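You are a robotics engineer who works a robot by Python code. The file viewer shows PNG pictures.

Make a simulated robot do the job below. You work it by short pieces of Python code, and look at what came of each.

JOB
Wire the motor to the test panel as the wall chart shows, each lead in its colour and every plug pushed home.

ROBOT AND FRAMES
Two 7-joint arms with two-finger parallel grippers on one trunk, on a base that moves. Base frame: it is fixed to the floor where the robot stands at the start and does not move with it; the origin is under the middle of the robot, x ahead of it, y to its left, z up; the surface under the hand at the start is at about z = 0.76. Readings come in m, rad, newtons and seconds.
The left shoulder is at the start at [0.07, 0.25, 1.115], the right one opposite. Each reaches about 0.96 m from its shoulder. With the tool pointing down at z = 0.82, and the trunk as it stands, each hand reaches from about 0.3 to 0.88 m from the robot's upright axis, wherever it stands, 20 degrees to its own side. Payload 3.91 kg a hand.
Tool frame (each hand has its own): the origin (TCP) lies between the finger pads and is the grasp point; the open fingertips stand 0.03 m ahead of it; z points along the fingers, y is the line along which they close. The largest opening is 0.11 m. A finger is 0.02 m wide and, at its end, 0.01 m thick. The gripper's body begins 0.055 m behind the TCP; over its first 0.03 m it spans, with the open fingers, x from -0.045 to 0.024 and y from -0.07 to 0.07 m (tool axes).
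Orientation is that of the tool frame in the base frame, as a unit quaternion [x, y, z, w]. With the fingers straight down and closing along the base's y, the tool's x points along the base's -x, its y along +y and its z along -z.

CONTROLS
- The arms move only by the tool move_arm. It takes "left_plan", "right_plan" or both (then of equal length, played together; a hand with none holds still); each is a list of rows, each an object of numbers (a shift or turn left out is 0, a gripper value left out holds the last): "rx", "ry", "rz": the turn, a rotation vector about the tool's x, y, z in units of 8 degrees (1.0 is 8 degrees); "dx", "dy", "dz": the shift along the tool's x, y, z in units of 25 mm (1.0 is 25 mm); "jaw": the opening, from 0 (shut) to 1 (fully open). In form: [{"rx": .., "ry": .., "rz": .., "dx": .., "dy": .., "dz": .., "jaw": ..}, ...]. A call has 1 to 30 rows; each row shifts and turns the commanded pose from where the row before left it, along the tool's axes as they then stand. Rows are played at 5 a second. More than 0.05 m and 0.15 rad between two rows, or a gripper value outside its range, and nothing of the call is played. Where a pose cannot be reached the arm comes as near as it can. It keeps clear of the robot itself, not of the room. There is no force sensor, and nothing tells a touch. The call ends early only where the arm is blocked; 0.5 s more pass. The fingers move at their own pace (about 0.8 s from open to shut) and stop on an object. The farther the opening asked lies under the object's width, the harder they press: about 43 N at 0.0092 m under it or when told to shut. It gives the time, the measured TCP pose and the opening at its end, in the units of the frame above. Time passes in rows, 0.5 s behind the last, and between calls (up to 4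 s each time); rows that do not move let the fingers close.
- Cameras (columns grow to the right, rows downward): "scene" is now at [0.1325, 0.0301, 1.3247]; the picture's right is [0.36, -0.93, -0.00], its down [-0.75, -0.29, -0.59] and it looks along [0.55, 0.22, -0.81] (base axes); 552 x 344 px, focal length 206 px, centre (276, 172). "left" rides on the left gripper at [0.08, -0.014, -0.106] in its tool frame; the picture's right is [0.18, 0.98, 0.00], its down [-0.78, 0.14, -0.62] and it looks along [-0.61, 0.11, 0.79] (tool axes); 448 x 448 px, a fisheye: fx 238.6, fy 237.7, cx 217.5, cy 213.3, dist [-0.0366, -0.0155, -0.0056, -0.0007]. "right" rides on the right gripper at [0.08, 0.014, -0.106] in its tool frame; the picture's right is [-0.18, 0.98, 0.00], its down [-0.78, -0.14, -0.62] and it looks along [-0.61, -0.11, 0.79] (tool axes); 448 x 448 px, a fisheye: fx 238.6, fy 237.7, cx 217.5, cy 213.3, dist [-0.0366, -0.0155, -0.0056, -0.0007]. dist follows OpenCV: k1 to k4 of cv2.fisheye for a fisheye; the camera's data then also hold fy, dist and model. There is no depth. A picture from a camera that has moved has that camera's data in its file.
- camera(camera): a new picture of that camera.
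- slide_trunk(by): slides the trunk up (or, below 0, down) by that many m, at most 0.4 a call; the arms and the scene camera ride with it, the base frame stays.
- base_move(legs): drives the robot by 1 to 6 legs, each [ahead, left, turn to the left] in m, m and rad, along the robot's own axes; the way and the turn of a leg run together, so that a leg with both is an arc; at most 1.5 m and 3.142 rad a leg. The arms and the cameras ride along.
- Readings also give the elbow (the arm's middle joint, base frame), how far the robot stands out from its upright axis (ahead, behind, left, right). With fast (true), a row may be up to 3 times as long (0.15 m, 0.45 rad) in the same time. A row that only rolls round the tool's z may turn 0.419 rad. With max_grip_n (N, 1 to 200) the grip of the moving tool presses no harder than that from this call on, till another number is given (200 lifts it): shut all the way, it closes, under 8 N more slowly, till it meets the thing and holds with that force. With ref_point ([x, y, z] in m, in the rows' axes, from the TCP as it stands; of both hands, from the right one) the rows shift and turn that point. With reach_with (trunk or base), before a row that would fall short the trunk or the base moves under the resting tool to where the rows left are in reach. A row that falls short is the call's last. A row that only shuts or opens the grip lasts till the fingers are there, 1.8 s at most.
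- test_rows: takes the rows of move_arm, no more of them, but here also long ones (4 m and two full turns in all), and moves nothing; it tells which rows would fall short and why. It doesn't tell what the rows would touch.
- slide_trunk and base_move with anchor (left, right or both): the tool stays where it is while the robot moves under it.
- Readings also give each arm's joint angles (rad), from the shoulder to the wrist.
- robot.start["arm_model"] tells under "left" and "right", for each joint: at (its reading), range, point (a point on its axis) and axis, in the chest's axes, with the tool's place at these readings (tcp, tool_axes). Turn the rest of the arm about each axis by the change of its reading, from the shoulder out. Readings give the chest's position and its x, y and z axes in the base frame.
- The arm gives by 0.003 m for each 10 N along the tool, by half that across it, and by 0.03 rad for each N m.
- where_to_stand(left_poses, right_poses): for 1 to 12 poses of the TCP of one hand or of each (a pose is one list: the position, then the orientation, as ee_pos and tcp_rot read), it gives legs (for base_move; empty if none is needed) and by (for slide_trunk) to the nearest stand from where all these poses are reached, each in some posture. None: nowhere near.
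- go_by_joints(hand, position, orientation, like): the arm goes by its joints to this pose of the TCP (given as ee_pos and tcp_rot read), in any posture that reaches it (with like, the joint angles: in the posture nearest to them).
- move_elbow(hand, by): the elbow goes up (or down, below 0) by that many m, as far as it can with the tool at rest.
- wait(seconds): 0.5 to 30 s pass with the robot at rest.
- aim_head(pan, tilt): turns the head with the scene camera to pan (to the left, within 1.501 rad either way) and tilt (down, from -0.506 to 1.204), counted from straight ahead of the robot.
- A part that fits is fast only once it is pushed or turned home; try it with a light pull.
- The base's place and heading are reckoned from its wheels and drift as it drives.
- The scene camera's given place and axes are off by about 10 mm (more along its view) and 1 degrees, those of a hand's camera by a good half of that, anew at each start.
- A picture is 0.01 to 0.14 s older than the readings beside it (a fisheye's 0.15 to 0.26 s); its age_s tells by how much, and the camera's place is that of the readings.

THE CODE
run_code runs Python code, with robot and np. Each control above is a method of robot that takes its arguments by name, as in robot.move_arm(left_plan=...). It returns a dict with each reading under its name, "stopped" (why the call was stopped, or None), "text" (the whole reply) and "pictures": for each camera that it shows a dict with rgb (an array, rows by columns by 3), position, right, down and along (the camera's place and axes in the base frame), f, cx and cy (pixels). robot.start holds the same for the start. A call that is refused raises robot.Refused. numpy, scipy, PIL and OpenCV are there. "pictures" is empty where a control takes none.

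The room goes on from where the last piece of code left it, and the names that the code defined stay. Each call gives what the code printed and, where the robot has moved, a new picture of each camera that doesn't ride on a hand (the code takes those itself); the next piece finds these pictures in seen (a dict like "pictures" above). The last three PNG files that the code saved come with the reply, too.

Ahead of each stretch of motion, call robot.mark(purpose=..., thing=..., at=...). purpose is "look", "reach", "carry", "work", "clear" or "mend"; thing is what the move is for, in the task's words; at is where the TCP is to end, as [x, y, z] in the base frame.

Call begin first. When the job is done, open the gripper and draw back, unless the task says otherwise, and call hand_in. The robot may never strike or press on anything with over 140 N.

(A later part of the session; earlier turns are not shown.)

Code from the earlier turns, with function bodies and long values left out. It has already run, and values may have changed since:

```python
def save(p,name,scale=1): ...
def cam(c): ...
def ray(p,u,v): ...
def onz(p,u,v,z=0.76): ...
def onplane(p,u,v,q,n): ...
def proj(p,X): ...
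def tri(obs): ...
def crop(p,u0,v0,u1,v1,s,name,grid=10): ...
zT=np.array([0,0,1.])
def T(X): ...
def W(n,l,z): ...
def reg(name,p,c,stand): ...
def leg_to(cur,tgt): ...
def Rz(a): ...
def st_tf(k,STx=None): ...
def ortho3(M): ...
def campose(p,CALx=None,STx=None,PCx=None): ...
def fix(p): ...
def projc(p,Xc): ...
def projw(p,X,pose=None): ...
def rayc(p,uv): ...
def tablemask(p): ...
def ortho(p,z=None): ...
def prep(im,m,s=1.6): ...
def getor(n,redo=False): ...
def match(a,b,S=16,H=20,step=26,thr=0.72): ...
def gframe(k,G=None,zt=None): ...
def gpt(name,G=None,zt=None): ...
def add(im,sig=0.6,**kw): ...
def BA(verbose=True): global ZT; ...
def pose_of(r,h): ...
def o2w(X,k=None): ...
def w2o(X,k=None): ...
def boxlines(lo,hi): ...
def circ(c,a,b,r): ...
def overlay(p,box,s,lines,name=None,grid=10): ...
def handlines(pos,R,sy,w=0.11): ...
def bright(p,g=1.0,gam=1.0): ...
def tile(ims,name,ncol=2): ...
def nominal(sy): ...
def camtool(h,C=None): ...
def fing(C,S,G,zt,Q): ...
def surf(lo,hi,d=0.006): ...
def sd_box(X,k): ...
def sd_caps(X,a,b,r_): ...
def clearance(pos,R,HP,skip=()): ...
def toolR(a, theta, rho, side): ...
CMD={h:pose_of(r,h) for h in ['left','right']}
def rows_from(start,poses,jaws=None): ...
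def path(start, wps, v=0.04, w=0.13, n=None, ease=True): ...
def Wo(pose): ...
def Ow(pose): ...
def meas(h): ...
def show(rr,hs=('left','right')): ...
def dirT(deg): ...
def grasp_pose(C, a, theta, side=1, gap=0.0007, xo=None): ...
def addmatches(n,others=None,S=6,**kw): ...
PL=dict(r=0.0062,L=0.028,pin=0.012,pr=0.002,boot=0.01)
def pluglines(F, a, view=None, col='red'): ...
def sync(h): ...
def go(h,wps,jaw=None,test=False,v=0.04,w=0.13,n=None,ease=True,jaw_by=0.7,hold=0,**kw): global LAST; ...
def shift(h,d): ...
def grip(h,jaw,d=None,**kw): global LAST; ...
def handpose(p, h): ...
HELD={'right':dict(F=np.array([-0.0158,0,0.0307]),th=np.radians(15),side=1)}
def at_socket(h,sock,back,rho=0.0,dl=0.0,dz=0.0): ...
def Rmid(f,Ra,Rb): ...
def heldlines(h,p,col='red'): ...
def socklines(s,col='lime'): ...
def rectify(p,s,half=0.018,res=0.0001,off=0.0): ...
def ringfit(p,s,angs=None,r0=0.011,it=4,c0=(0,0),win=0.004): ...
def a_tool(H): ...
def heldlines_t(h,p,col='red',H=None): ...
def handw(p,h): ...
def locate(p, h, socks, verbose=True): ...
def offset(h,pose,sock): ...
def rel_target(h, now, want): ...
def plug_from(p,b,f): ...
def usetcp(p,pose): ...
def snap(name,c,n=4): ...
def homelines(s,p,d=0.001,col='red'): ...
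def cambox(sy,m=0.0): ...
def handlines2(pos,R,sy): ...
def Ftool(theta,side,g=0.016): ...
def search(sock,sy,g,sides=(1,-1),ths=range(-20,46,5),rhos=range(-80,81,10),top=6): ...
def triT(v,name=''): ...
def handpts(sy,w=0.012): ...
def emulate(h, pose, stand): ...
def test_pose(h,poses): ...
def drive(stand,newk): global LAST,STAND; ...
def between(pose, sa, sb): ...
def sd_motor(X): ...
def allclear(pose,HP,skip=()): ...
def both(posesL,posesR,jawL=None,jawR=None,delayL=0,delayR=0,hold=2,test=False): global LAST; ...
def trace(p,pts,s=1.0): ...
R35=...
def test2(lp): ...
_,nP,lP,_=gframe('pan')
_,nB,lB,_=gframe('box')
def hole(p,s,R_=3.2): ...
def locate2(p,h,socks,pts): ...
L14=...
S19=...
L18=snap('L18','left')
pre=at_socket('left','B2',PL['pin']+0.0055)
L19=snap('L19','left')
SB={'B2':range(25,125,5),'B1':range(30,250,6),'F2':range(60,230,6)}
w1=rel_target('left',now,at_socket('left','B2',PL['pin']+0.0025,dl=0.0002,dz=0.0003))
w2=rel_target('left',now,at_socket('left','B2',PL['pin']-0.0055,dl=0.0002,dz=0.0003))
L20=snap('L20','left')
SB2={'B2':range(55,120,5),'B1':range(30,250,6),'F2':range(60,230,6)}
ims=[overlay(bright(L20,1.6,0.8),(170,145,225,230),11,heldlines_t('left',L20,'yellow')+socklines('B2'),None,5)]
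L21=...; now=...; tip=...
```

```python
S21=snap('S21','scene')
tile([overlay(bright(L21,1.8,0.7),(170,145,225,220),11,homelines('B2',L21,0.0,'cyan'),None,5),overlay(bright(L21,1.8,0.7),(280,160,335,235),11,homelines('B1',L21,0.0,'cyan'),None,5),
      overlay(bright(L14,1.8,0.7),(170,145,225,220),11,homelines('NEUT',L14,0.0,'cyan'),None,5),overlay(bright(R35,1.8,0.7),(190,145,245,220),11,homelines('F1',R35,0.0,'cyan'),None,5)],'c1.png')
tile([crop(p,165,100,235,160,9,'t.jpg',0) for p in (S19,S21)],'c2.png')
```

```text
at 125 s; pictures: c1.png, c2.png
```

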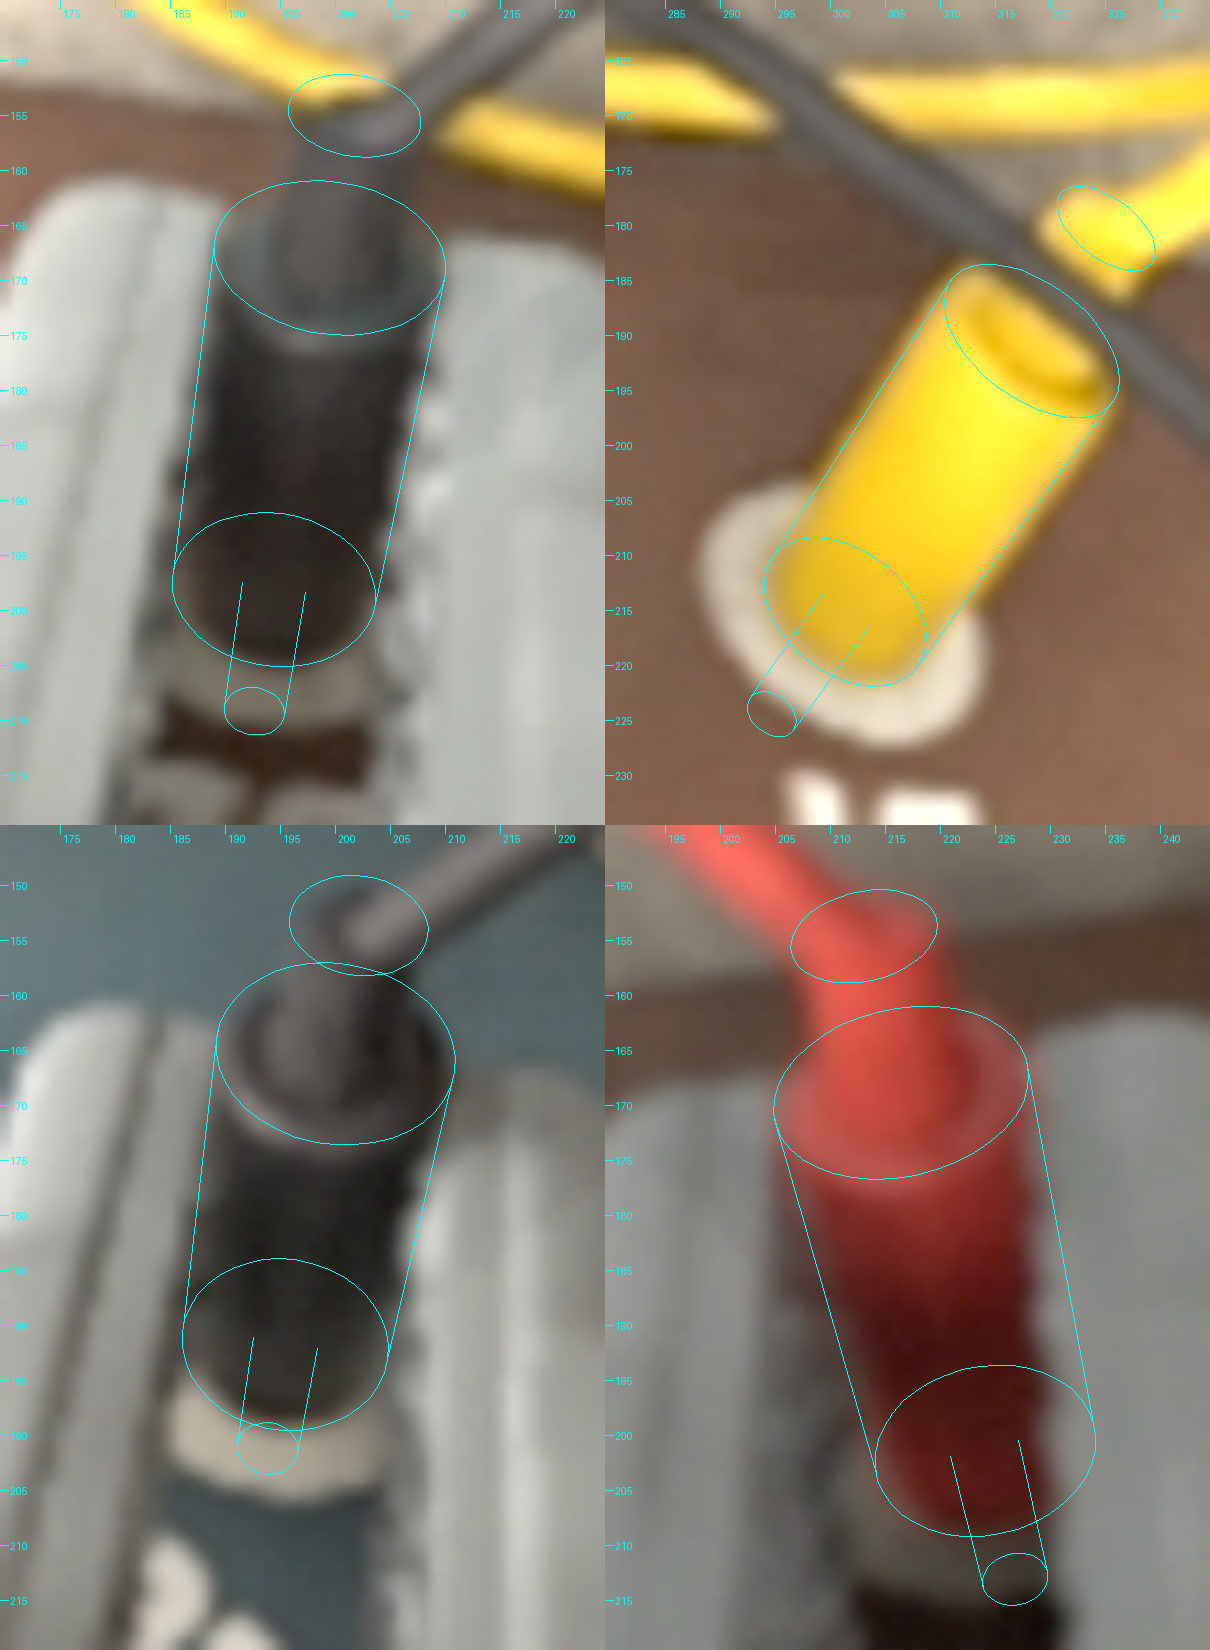

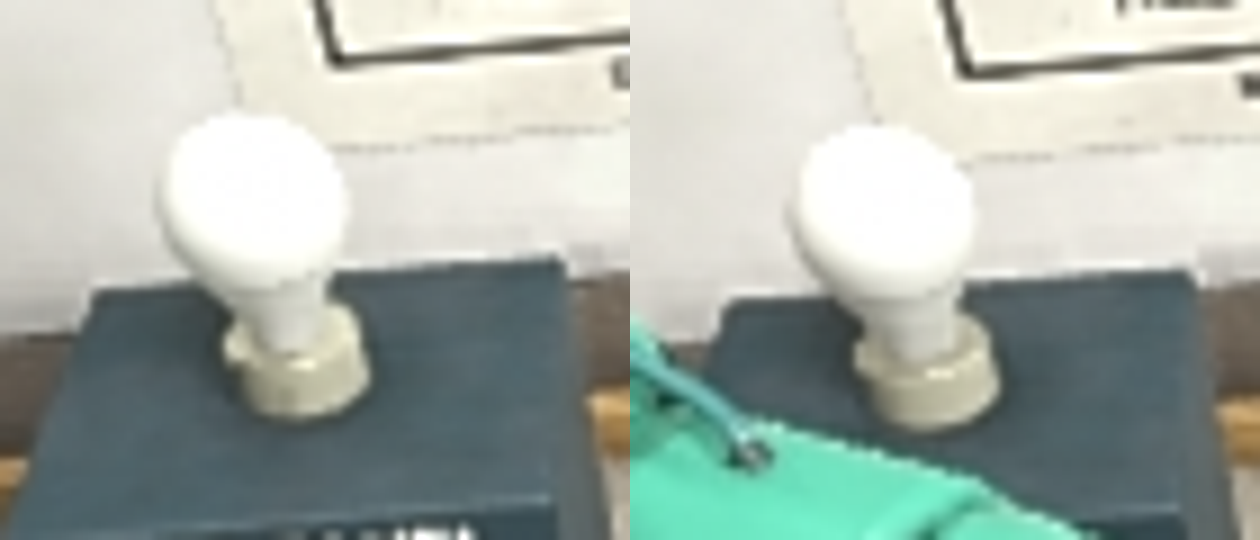

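```python
go('left',[shift('left',-nB*0.0097)],n=2,ease=False,hold=2)
L22=snap('L22','left')
now=locate2(L22,'left',SB2,{}); tip=offset('left',now,'B2')
tile([overlay(bright(p,1.8,0.7),(170,145,225,220),11,homelines('B2',p,0.0,'cyan'),None,5) for p in (L21,L22)],'c1.png')
```

```text
t 125.4 stopped None
  left T [ 0.2985 -0.0785  0.8357] err mm [0.2 2.4 0.9] rot err [-0.002   0.0009 -0.0005] w 0.0113 q [1.464, 0.218, -1.758, 2.096, 1.155, -1.6, 2.232] elb [0.443 0.238 1.069]
{'B2': array([194.71, 198.21]), 'B1': array([301.43, 215.5 ]), 'F2': array([373.28, 228.35])} corr [-0.0012 -0.0001 -0.0006  0.0001 -0.0008 -0.0001] res [-0.4 -0.1  0.   0.2  0.2 -0.1]
tip rel. socket mm (in,left,up) [10.63 -0.16  1.1 ] F gap 1.87 axis deg (left,up) [0.13 0.19]
at 125 s; pictures: scene, c1.png
```

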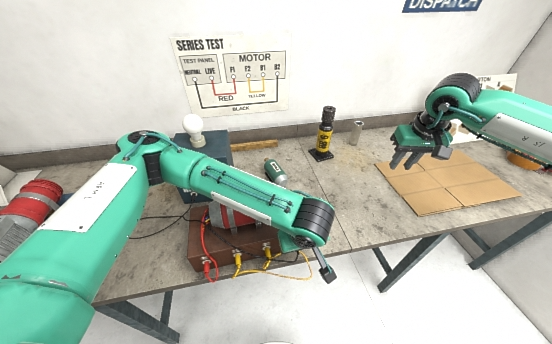

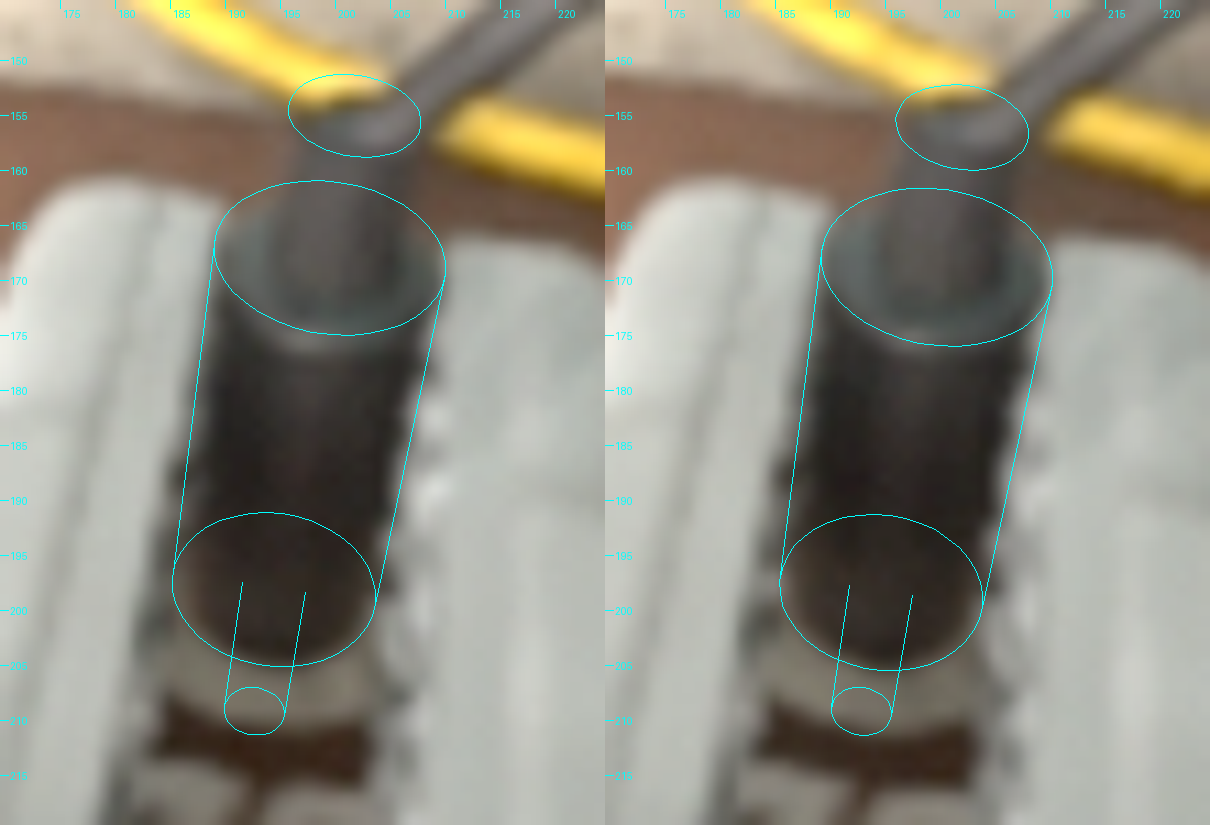

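```python
p0,R0_=Ow(CMD['left'])
via=(W(0.272,-0.005,0.925),R0_)
robot.mark(purpose="clear",thing="black plug in B2",at=[float(x) for x in w2o(via[0])])
wps=[(p0-R0_[:,2]*0.06,R0_),via]
go('left',wps,test=True,v=0.03)
grip('left',0.3)
go('left',wps,v=0.03,hold=2)
L23=snap('L23','left'); save(L23,'left.png',2.5)
tile([overlay(bright(L23,1.7,0.75),tuple(int(x) for x in np.r_[projw(L23,gpt(s)-nB*0.014)-32,projw(L23,gpt(s)-nB*0.014)+32].round()),9,homelines(s,L23,0.0,'cyan')+socklines(s),None,5) for s in ['B2','B1','F2','F1']],'c1.png')
```

```text
7 rows
every row is in reach
t 126.0 stopped None
  left T [ 0.2979 -0.0796  0.8339] err mm [ 0.1  1.2 -0.9] rot err [-0.0003  0.0013  0.0017] w 0.0335 q [1.464, 0.218, -1.759, 2.096, 1.155, -1.6, 2.232] elb [0.443 0.238 1.069]
t 128.0 stopped None
  left T [ 0.2731 -0.0028  0.924 ] err mm [ 0.1  2.5 -1. ] rot err [-0.0003  0.0013  0.0017] w 0.0335 q [1.593, 0.363, -1.602, 2.363, 1.365, -1.716, 2.309] elb [0.449 0.294 1.125]
at 128 s; pictures: scene, left.png, c1.png
```

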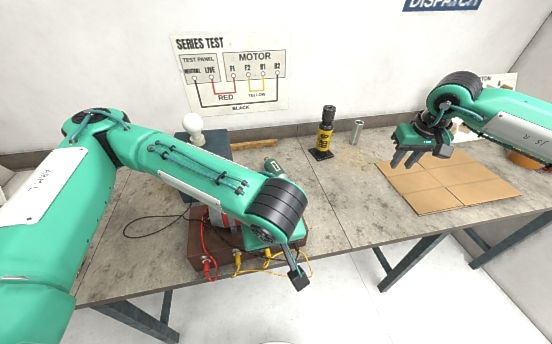

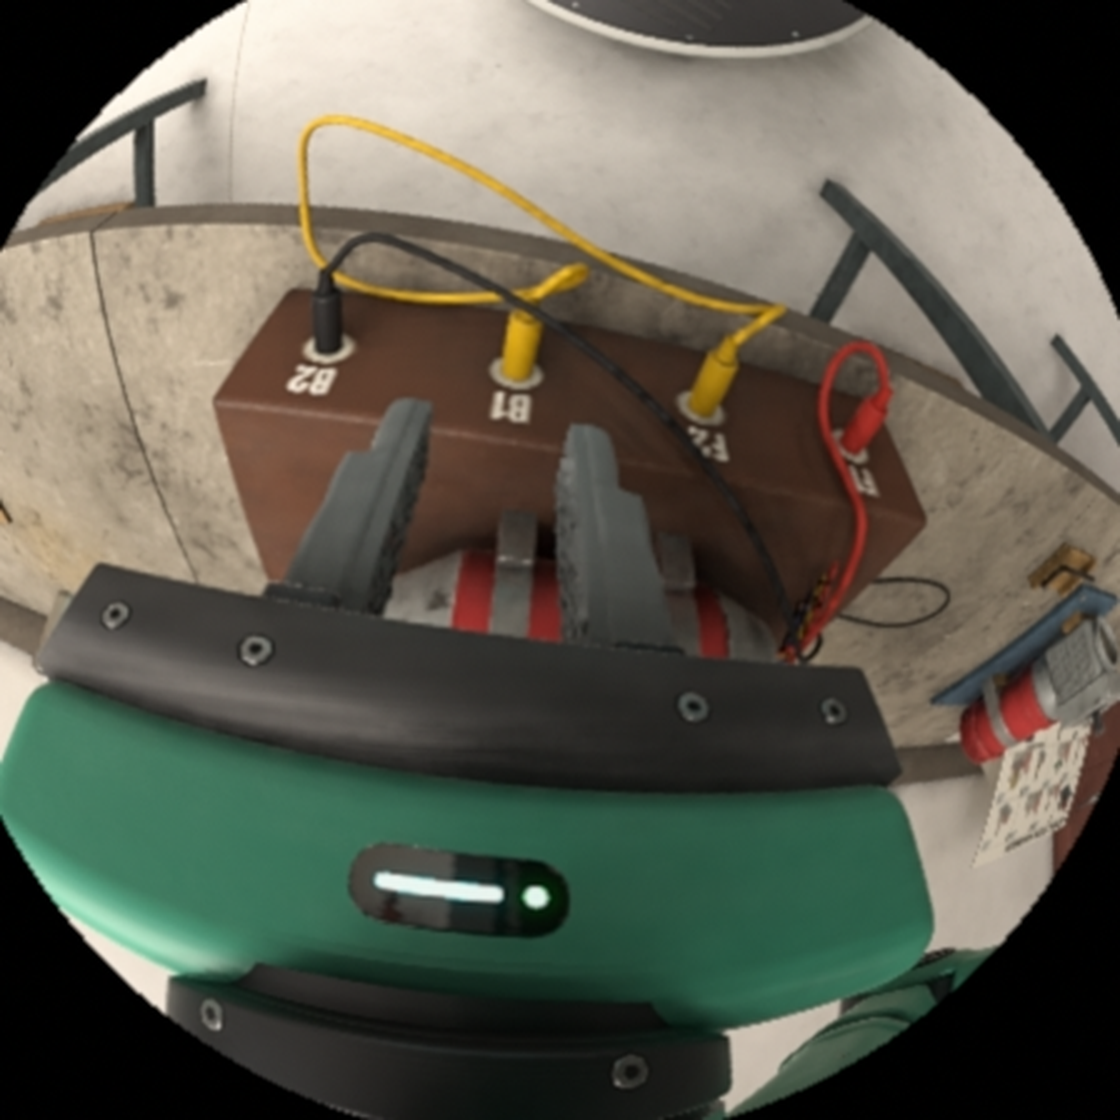

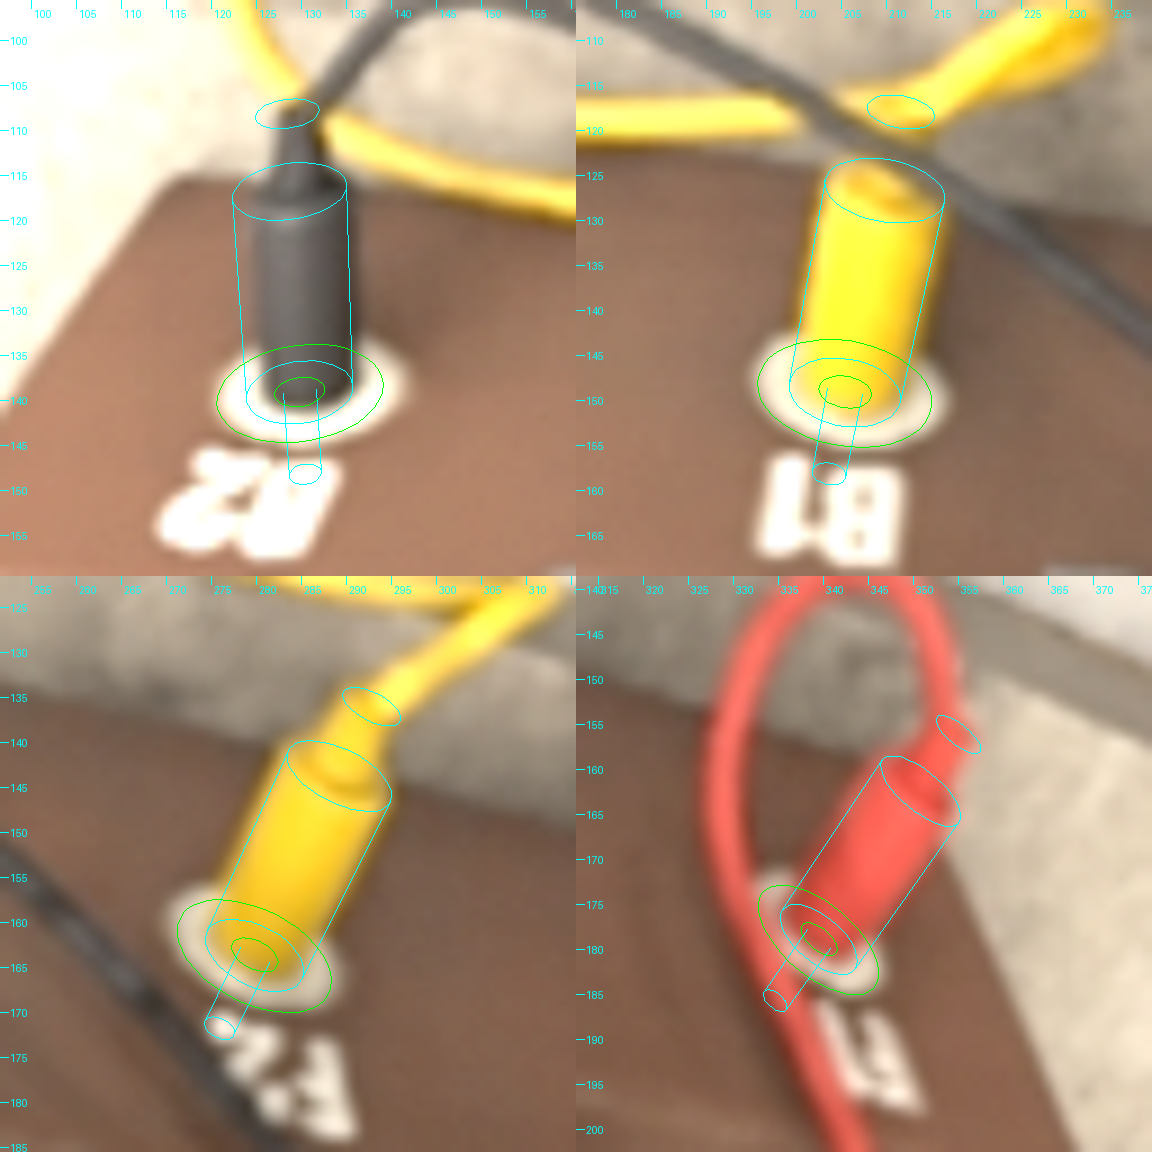

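```python
restL=(W(0.43,0.28,1.04),toolR(dirT(-12),np.radians(8),0,1))
wL=[(W(0.33,0.06,1.01),Rmid(0.3,Ow(CMD['left'])[1],restL[1])),restL]
posesL=path(CMD['left'],[Wo(x) for x in wL]); print(min(clearance(*Ow(x),handpts(-1,0.11)) for x in posesL[2:]))
both(posesL,[CMD['right']]*len(posesL),jawL=1.0,jawR=1.0,test=True)
robot.mark(purpose="clear",thing="wired motor and test panel",at=[float(x) for x in w2o(restL[0])])
both(posesL,[CMD['right']]*len(posesL),jawL=1.0,jawR=1.0)
L24=snap('L24','left'); S22=snap('S22','scene'); save(L24,'left.png',2.5); save(S22,'scene2.png',2.5)
tile([overlay(bright(L24,1.9,0.7),tuple(int(x) for x in np.r_[projw(L24,gpt(s)-nP*0.014)-28,projw(L24,gpt(s)-nP*0.014)+28].round()),12,homelines(s,L24,0.0,'cyan')+socklines(s),None,5) for s in ['LIVE','NEUT']],'c1.png')
```

```text
(0.05782069232947114, 'fing', 'motor')
14 every row is in reach
t 131.5 stopped None
  left T [0.4316 0.282  1.0388] err mm [ 0.7  2.5 -1.2] rot err [ 0.0011  0.0009 -0.0017] w 0.1102 q [1.677, 1.34, -1.318, 2.248, 1.695, -1.756, 1.005] elb [0.26  0.622 1.13 ]
  right T [ 0.3869 -0.3922  0.9977] err mm [ 1.3 -0.5 -1.9] rot err [0.0018 0.0021 0.0002] w 0.1101 q [1.634, 0.972, -1.457, 1.857, -1.62, 1.602, -2.285] elb [ 0.047 -0.567  1.131]
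at 132 s; pictures: scene, left.png, scene2.png, c1.png
```

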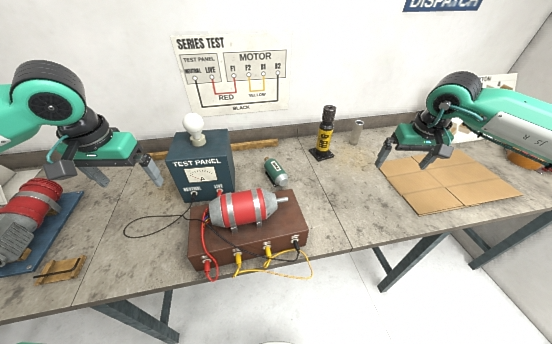

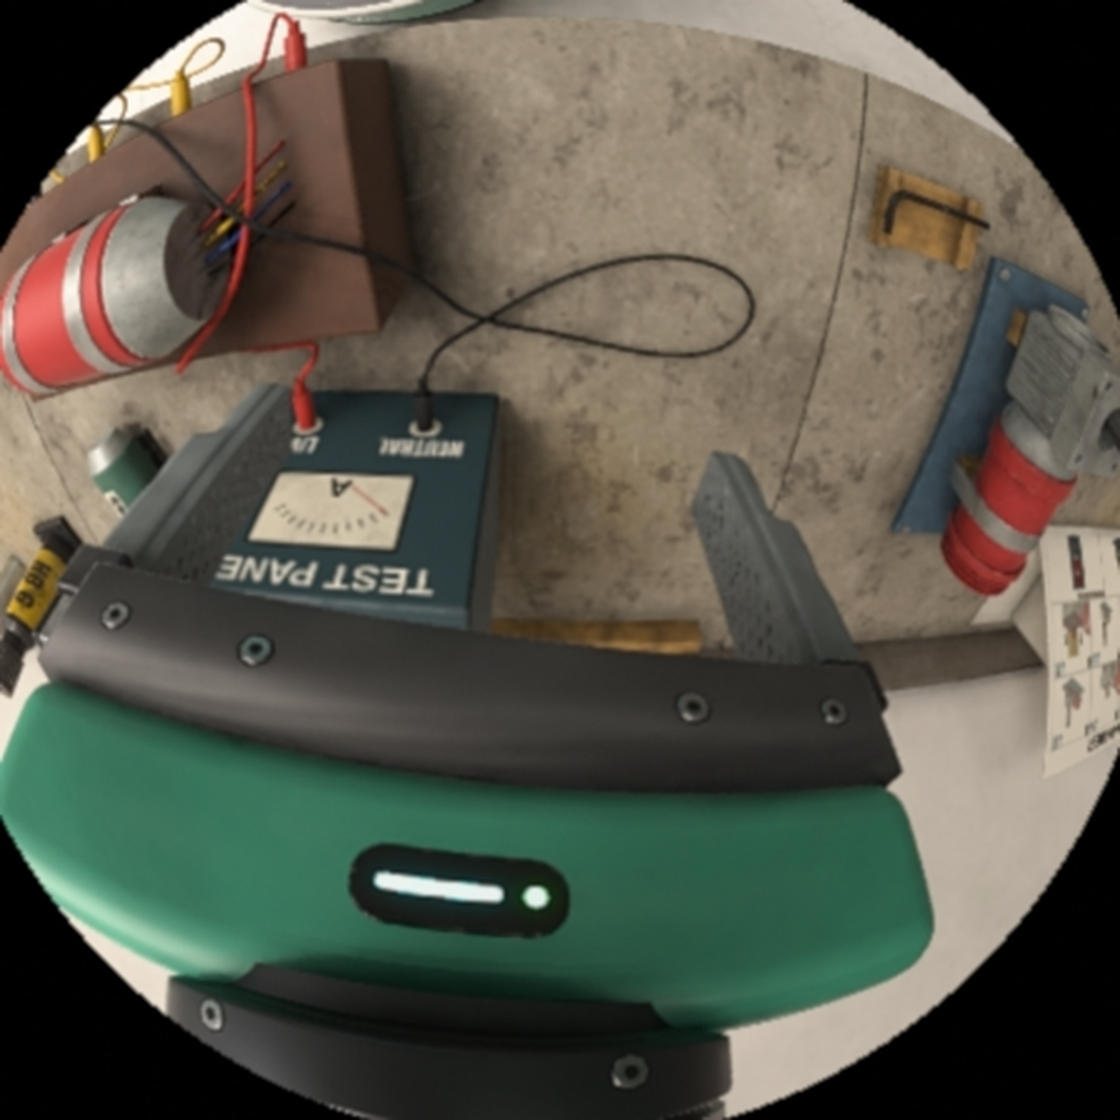

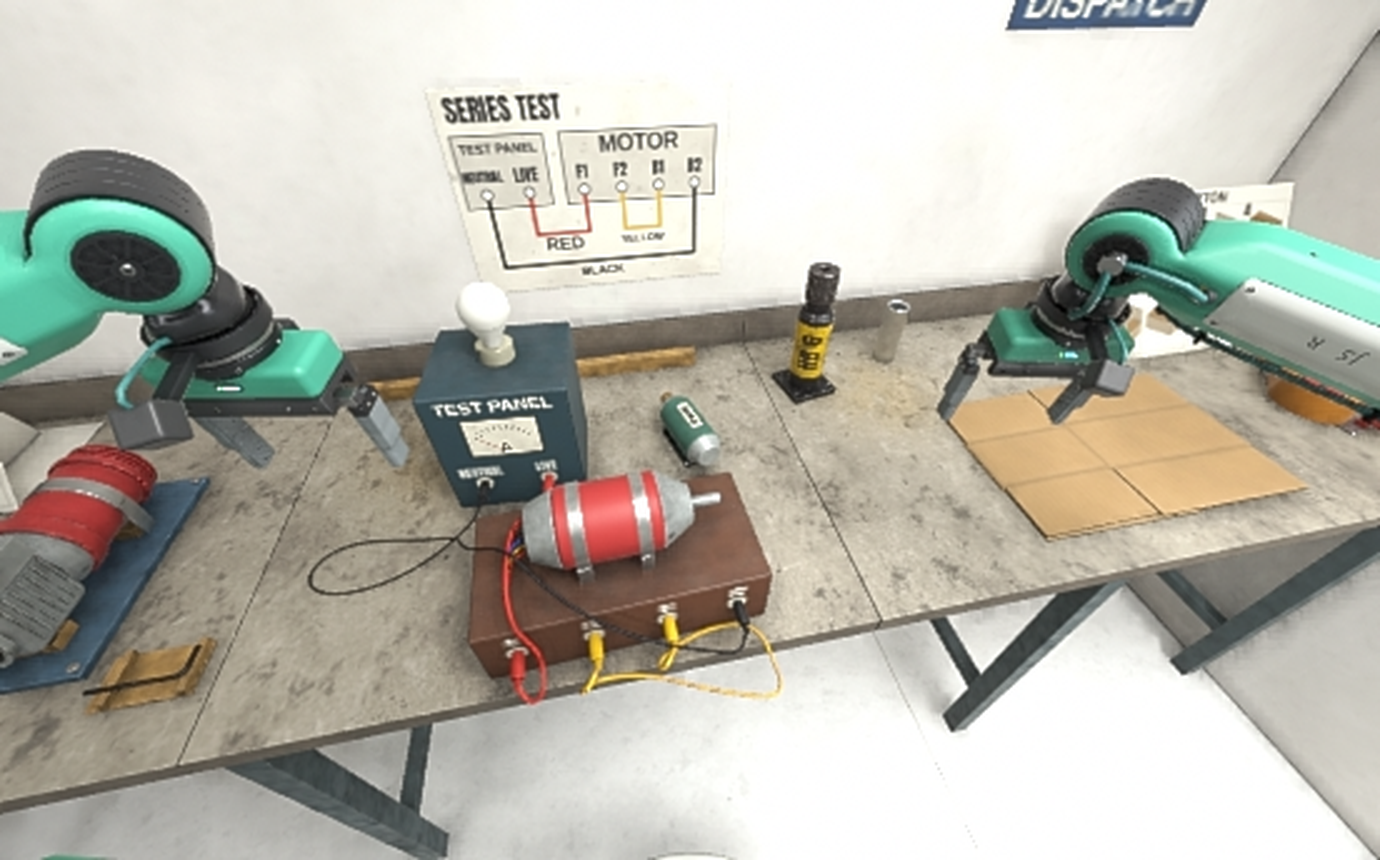

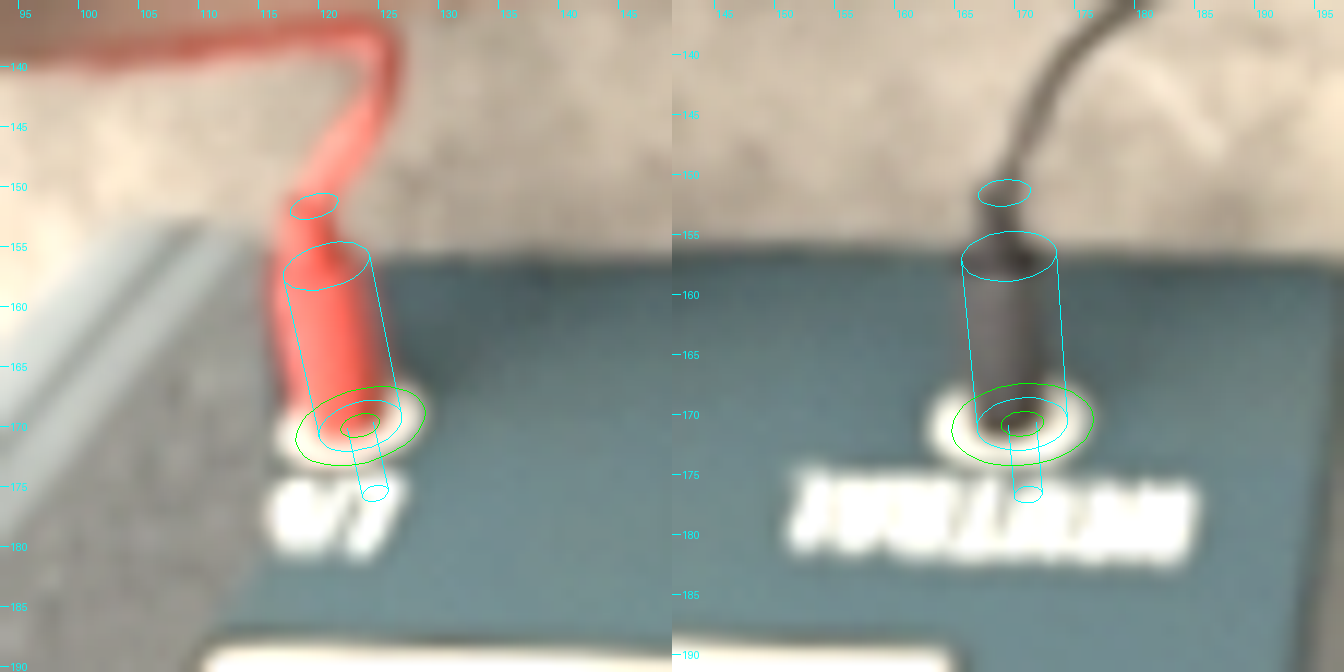

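```python
marks=[W(.7821,-.5198,.8729),W(.7532,-.3415,.9768),W(.6916,-.3006,.76),W(.7035,-.3841,.76),W(.567,-.1112,.7948),W(.708,-.0738,.7997),W(.6202,-.5352,.76),W(.3418,-.5292,.76),gpt('box.TFR'),gpt('box.TFL'),gpt('pan.TFR'),gpt('pan.TFL')]
overlay(S22,(150,95,440,290),5,[(m,'magenta') for m in marks],'c1.png');
```

```text
at 132 s; pictures: c1.png
```

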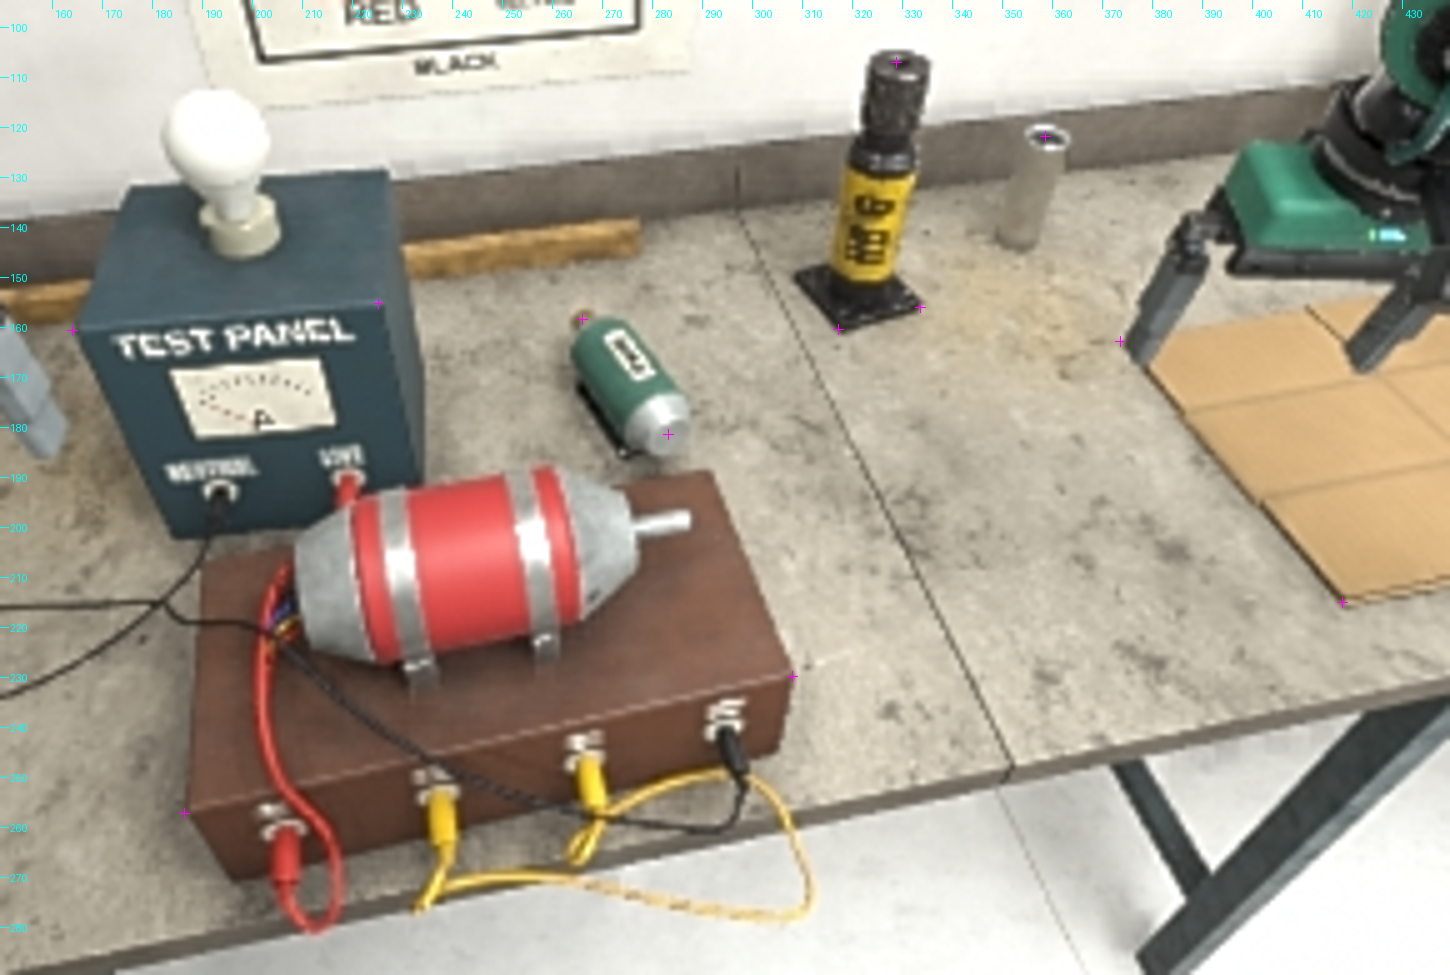

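Request:
hand_in()

```text
Handed in.
```

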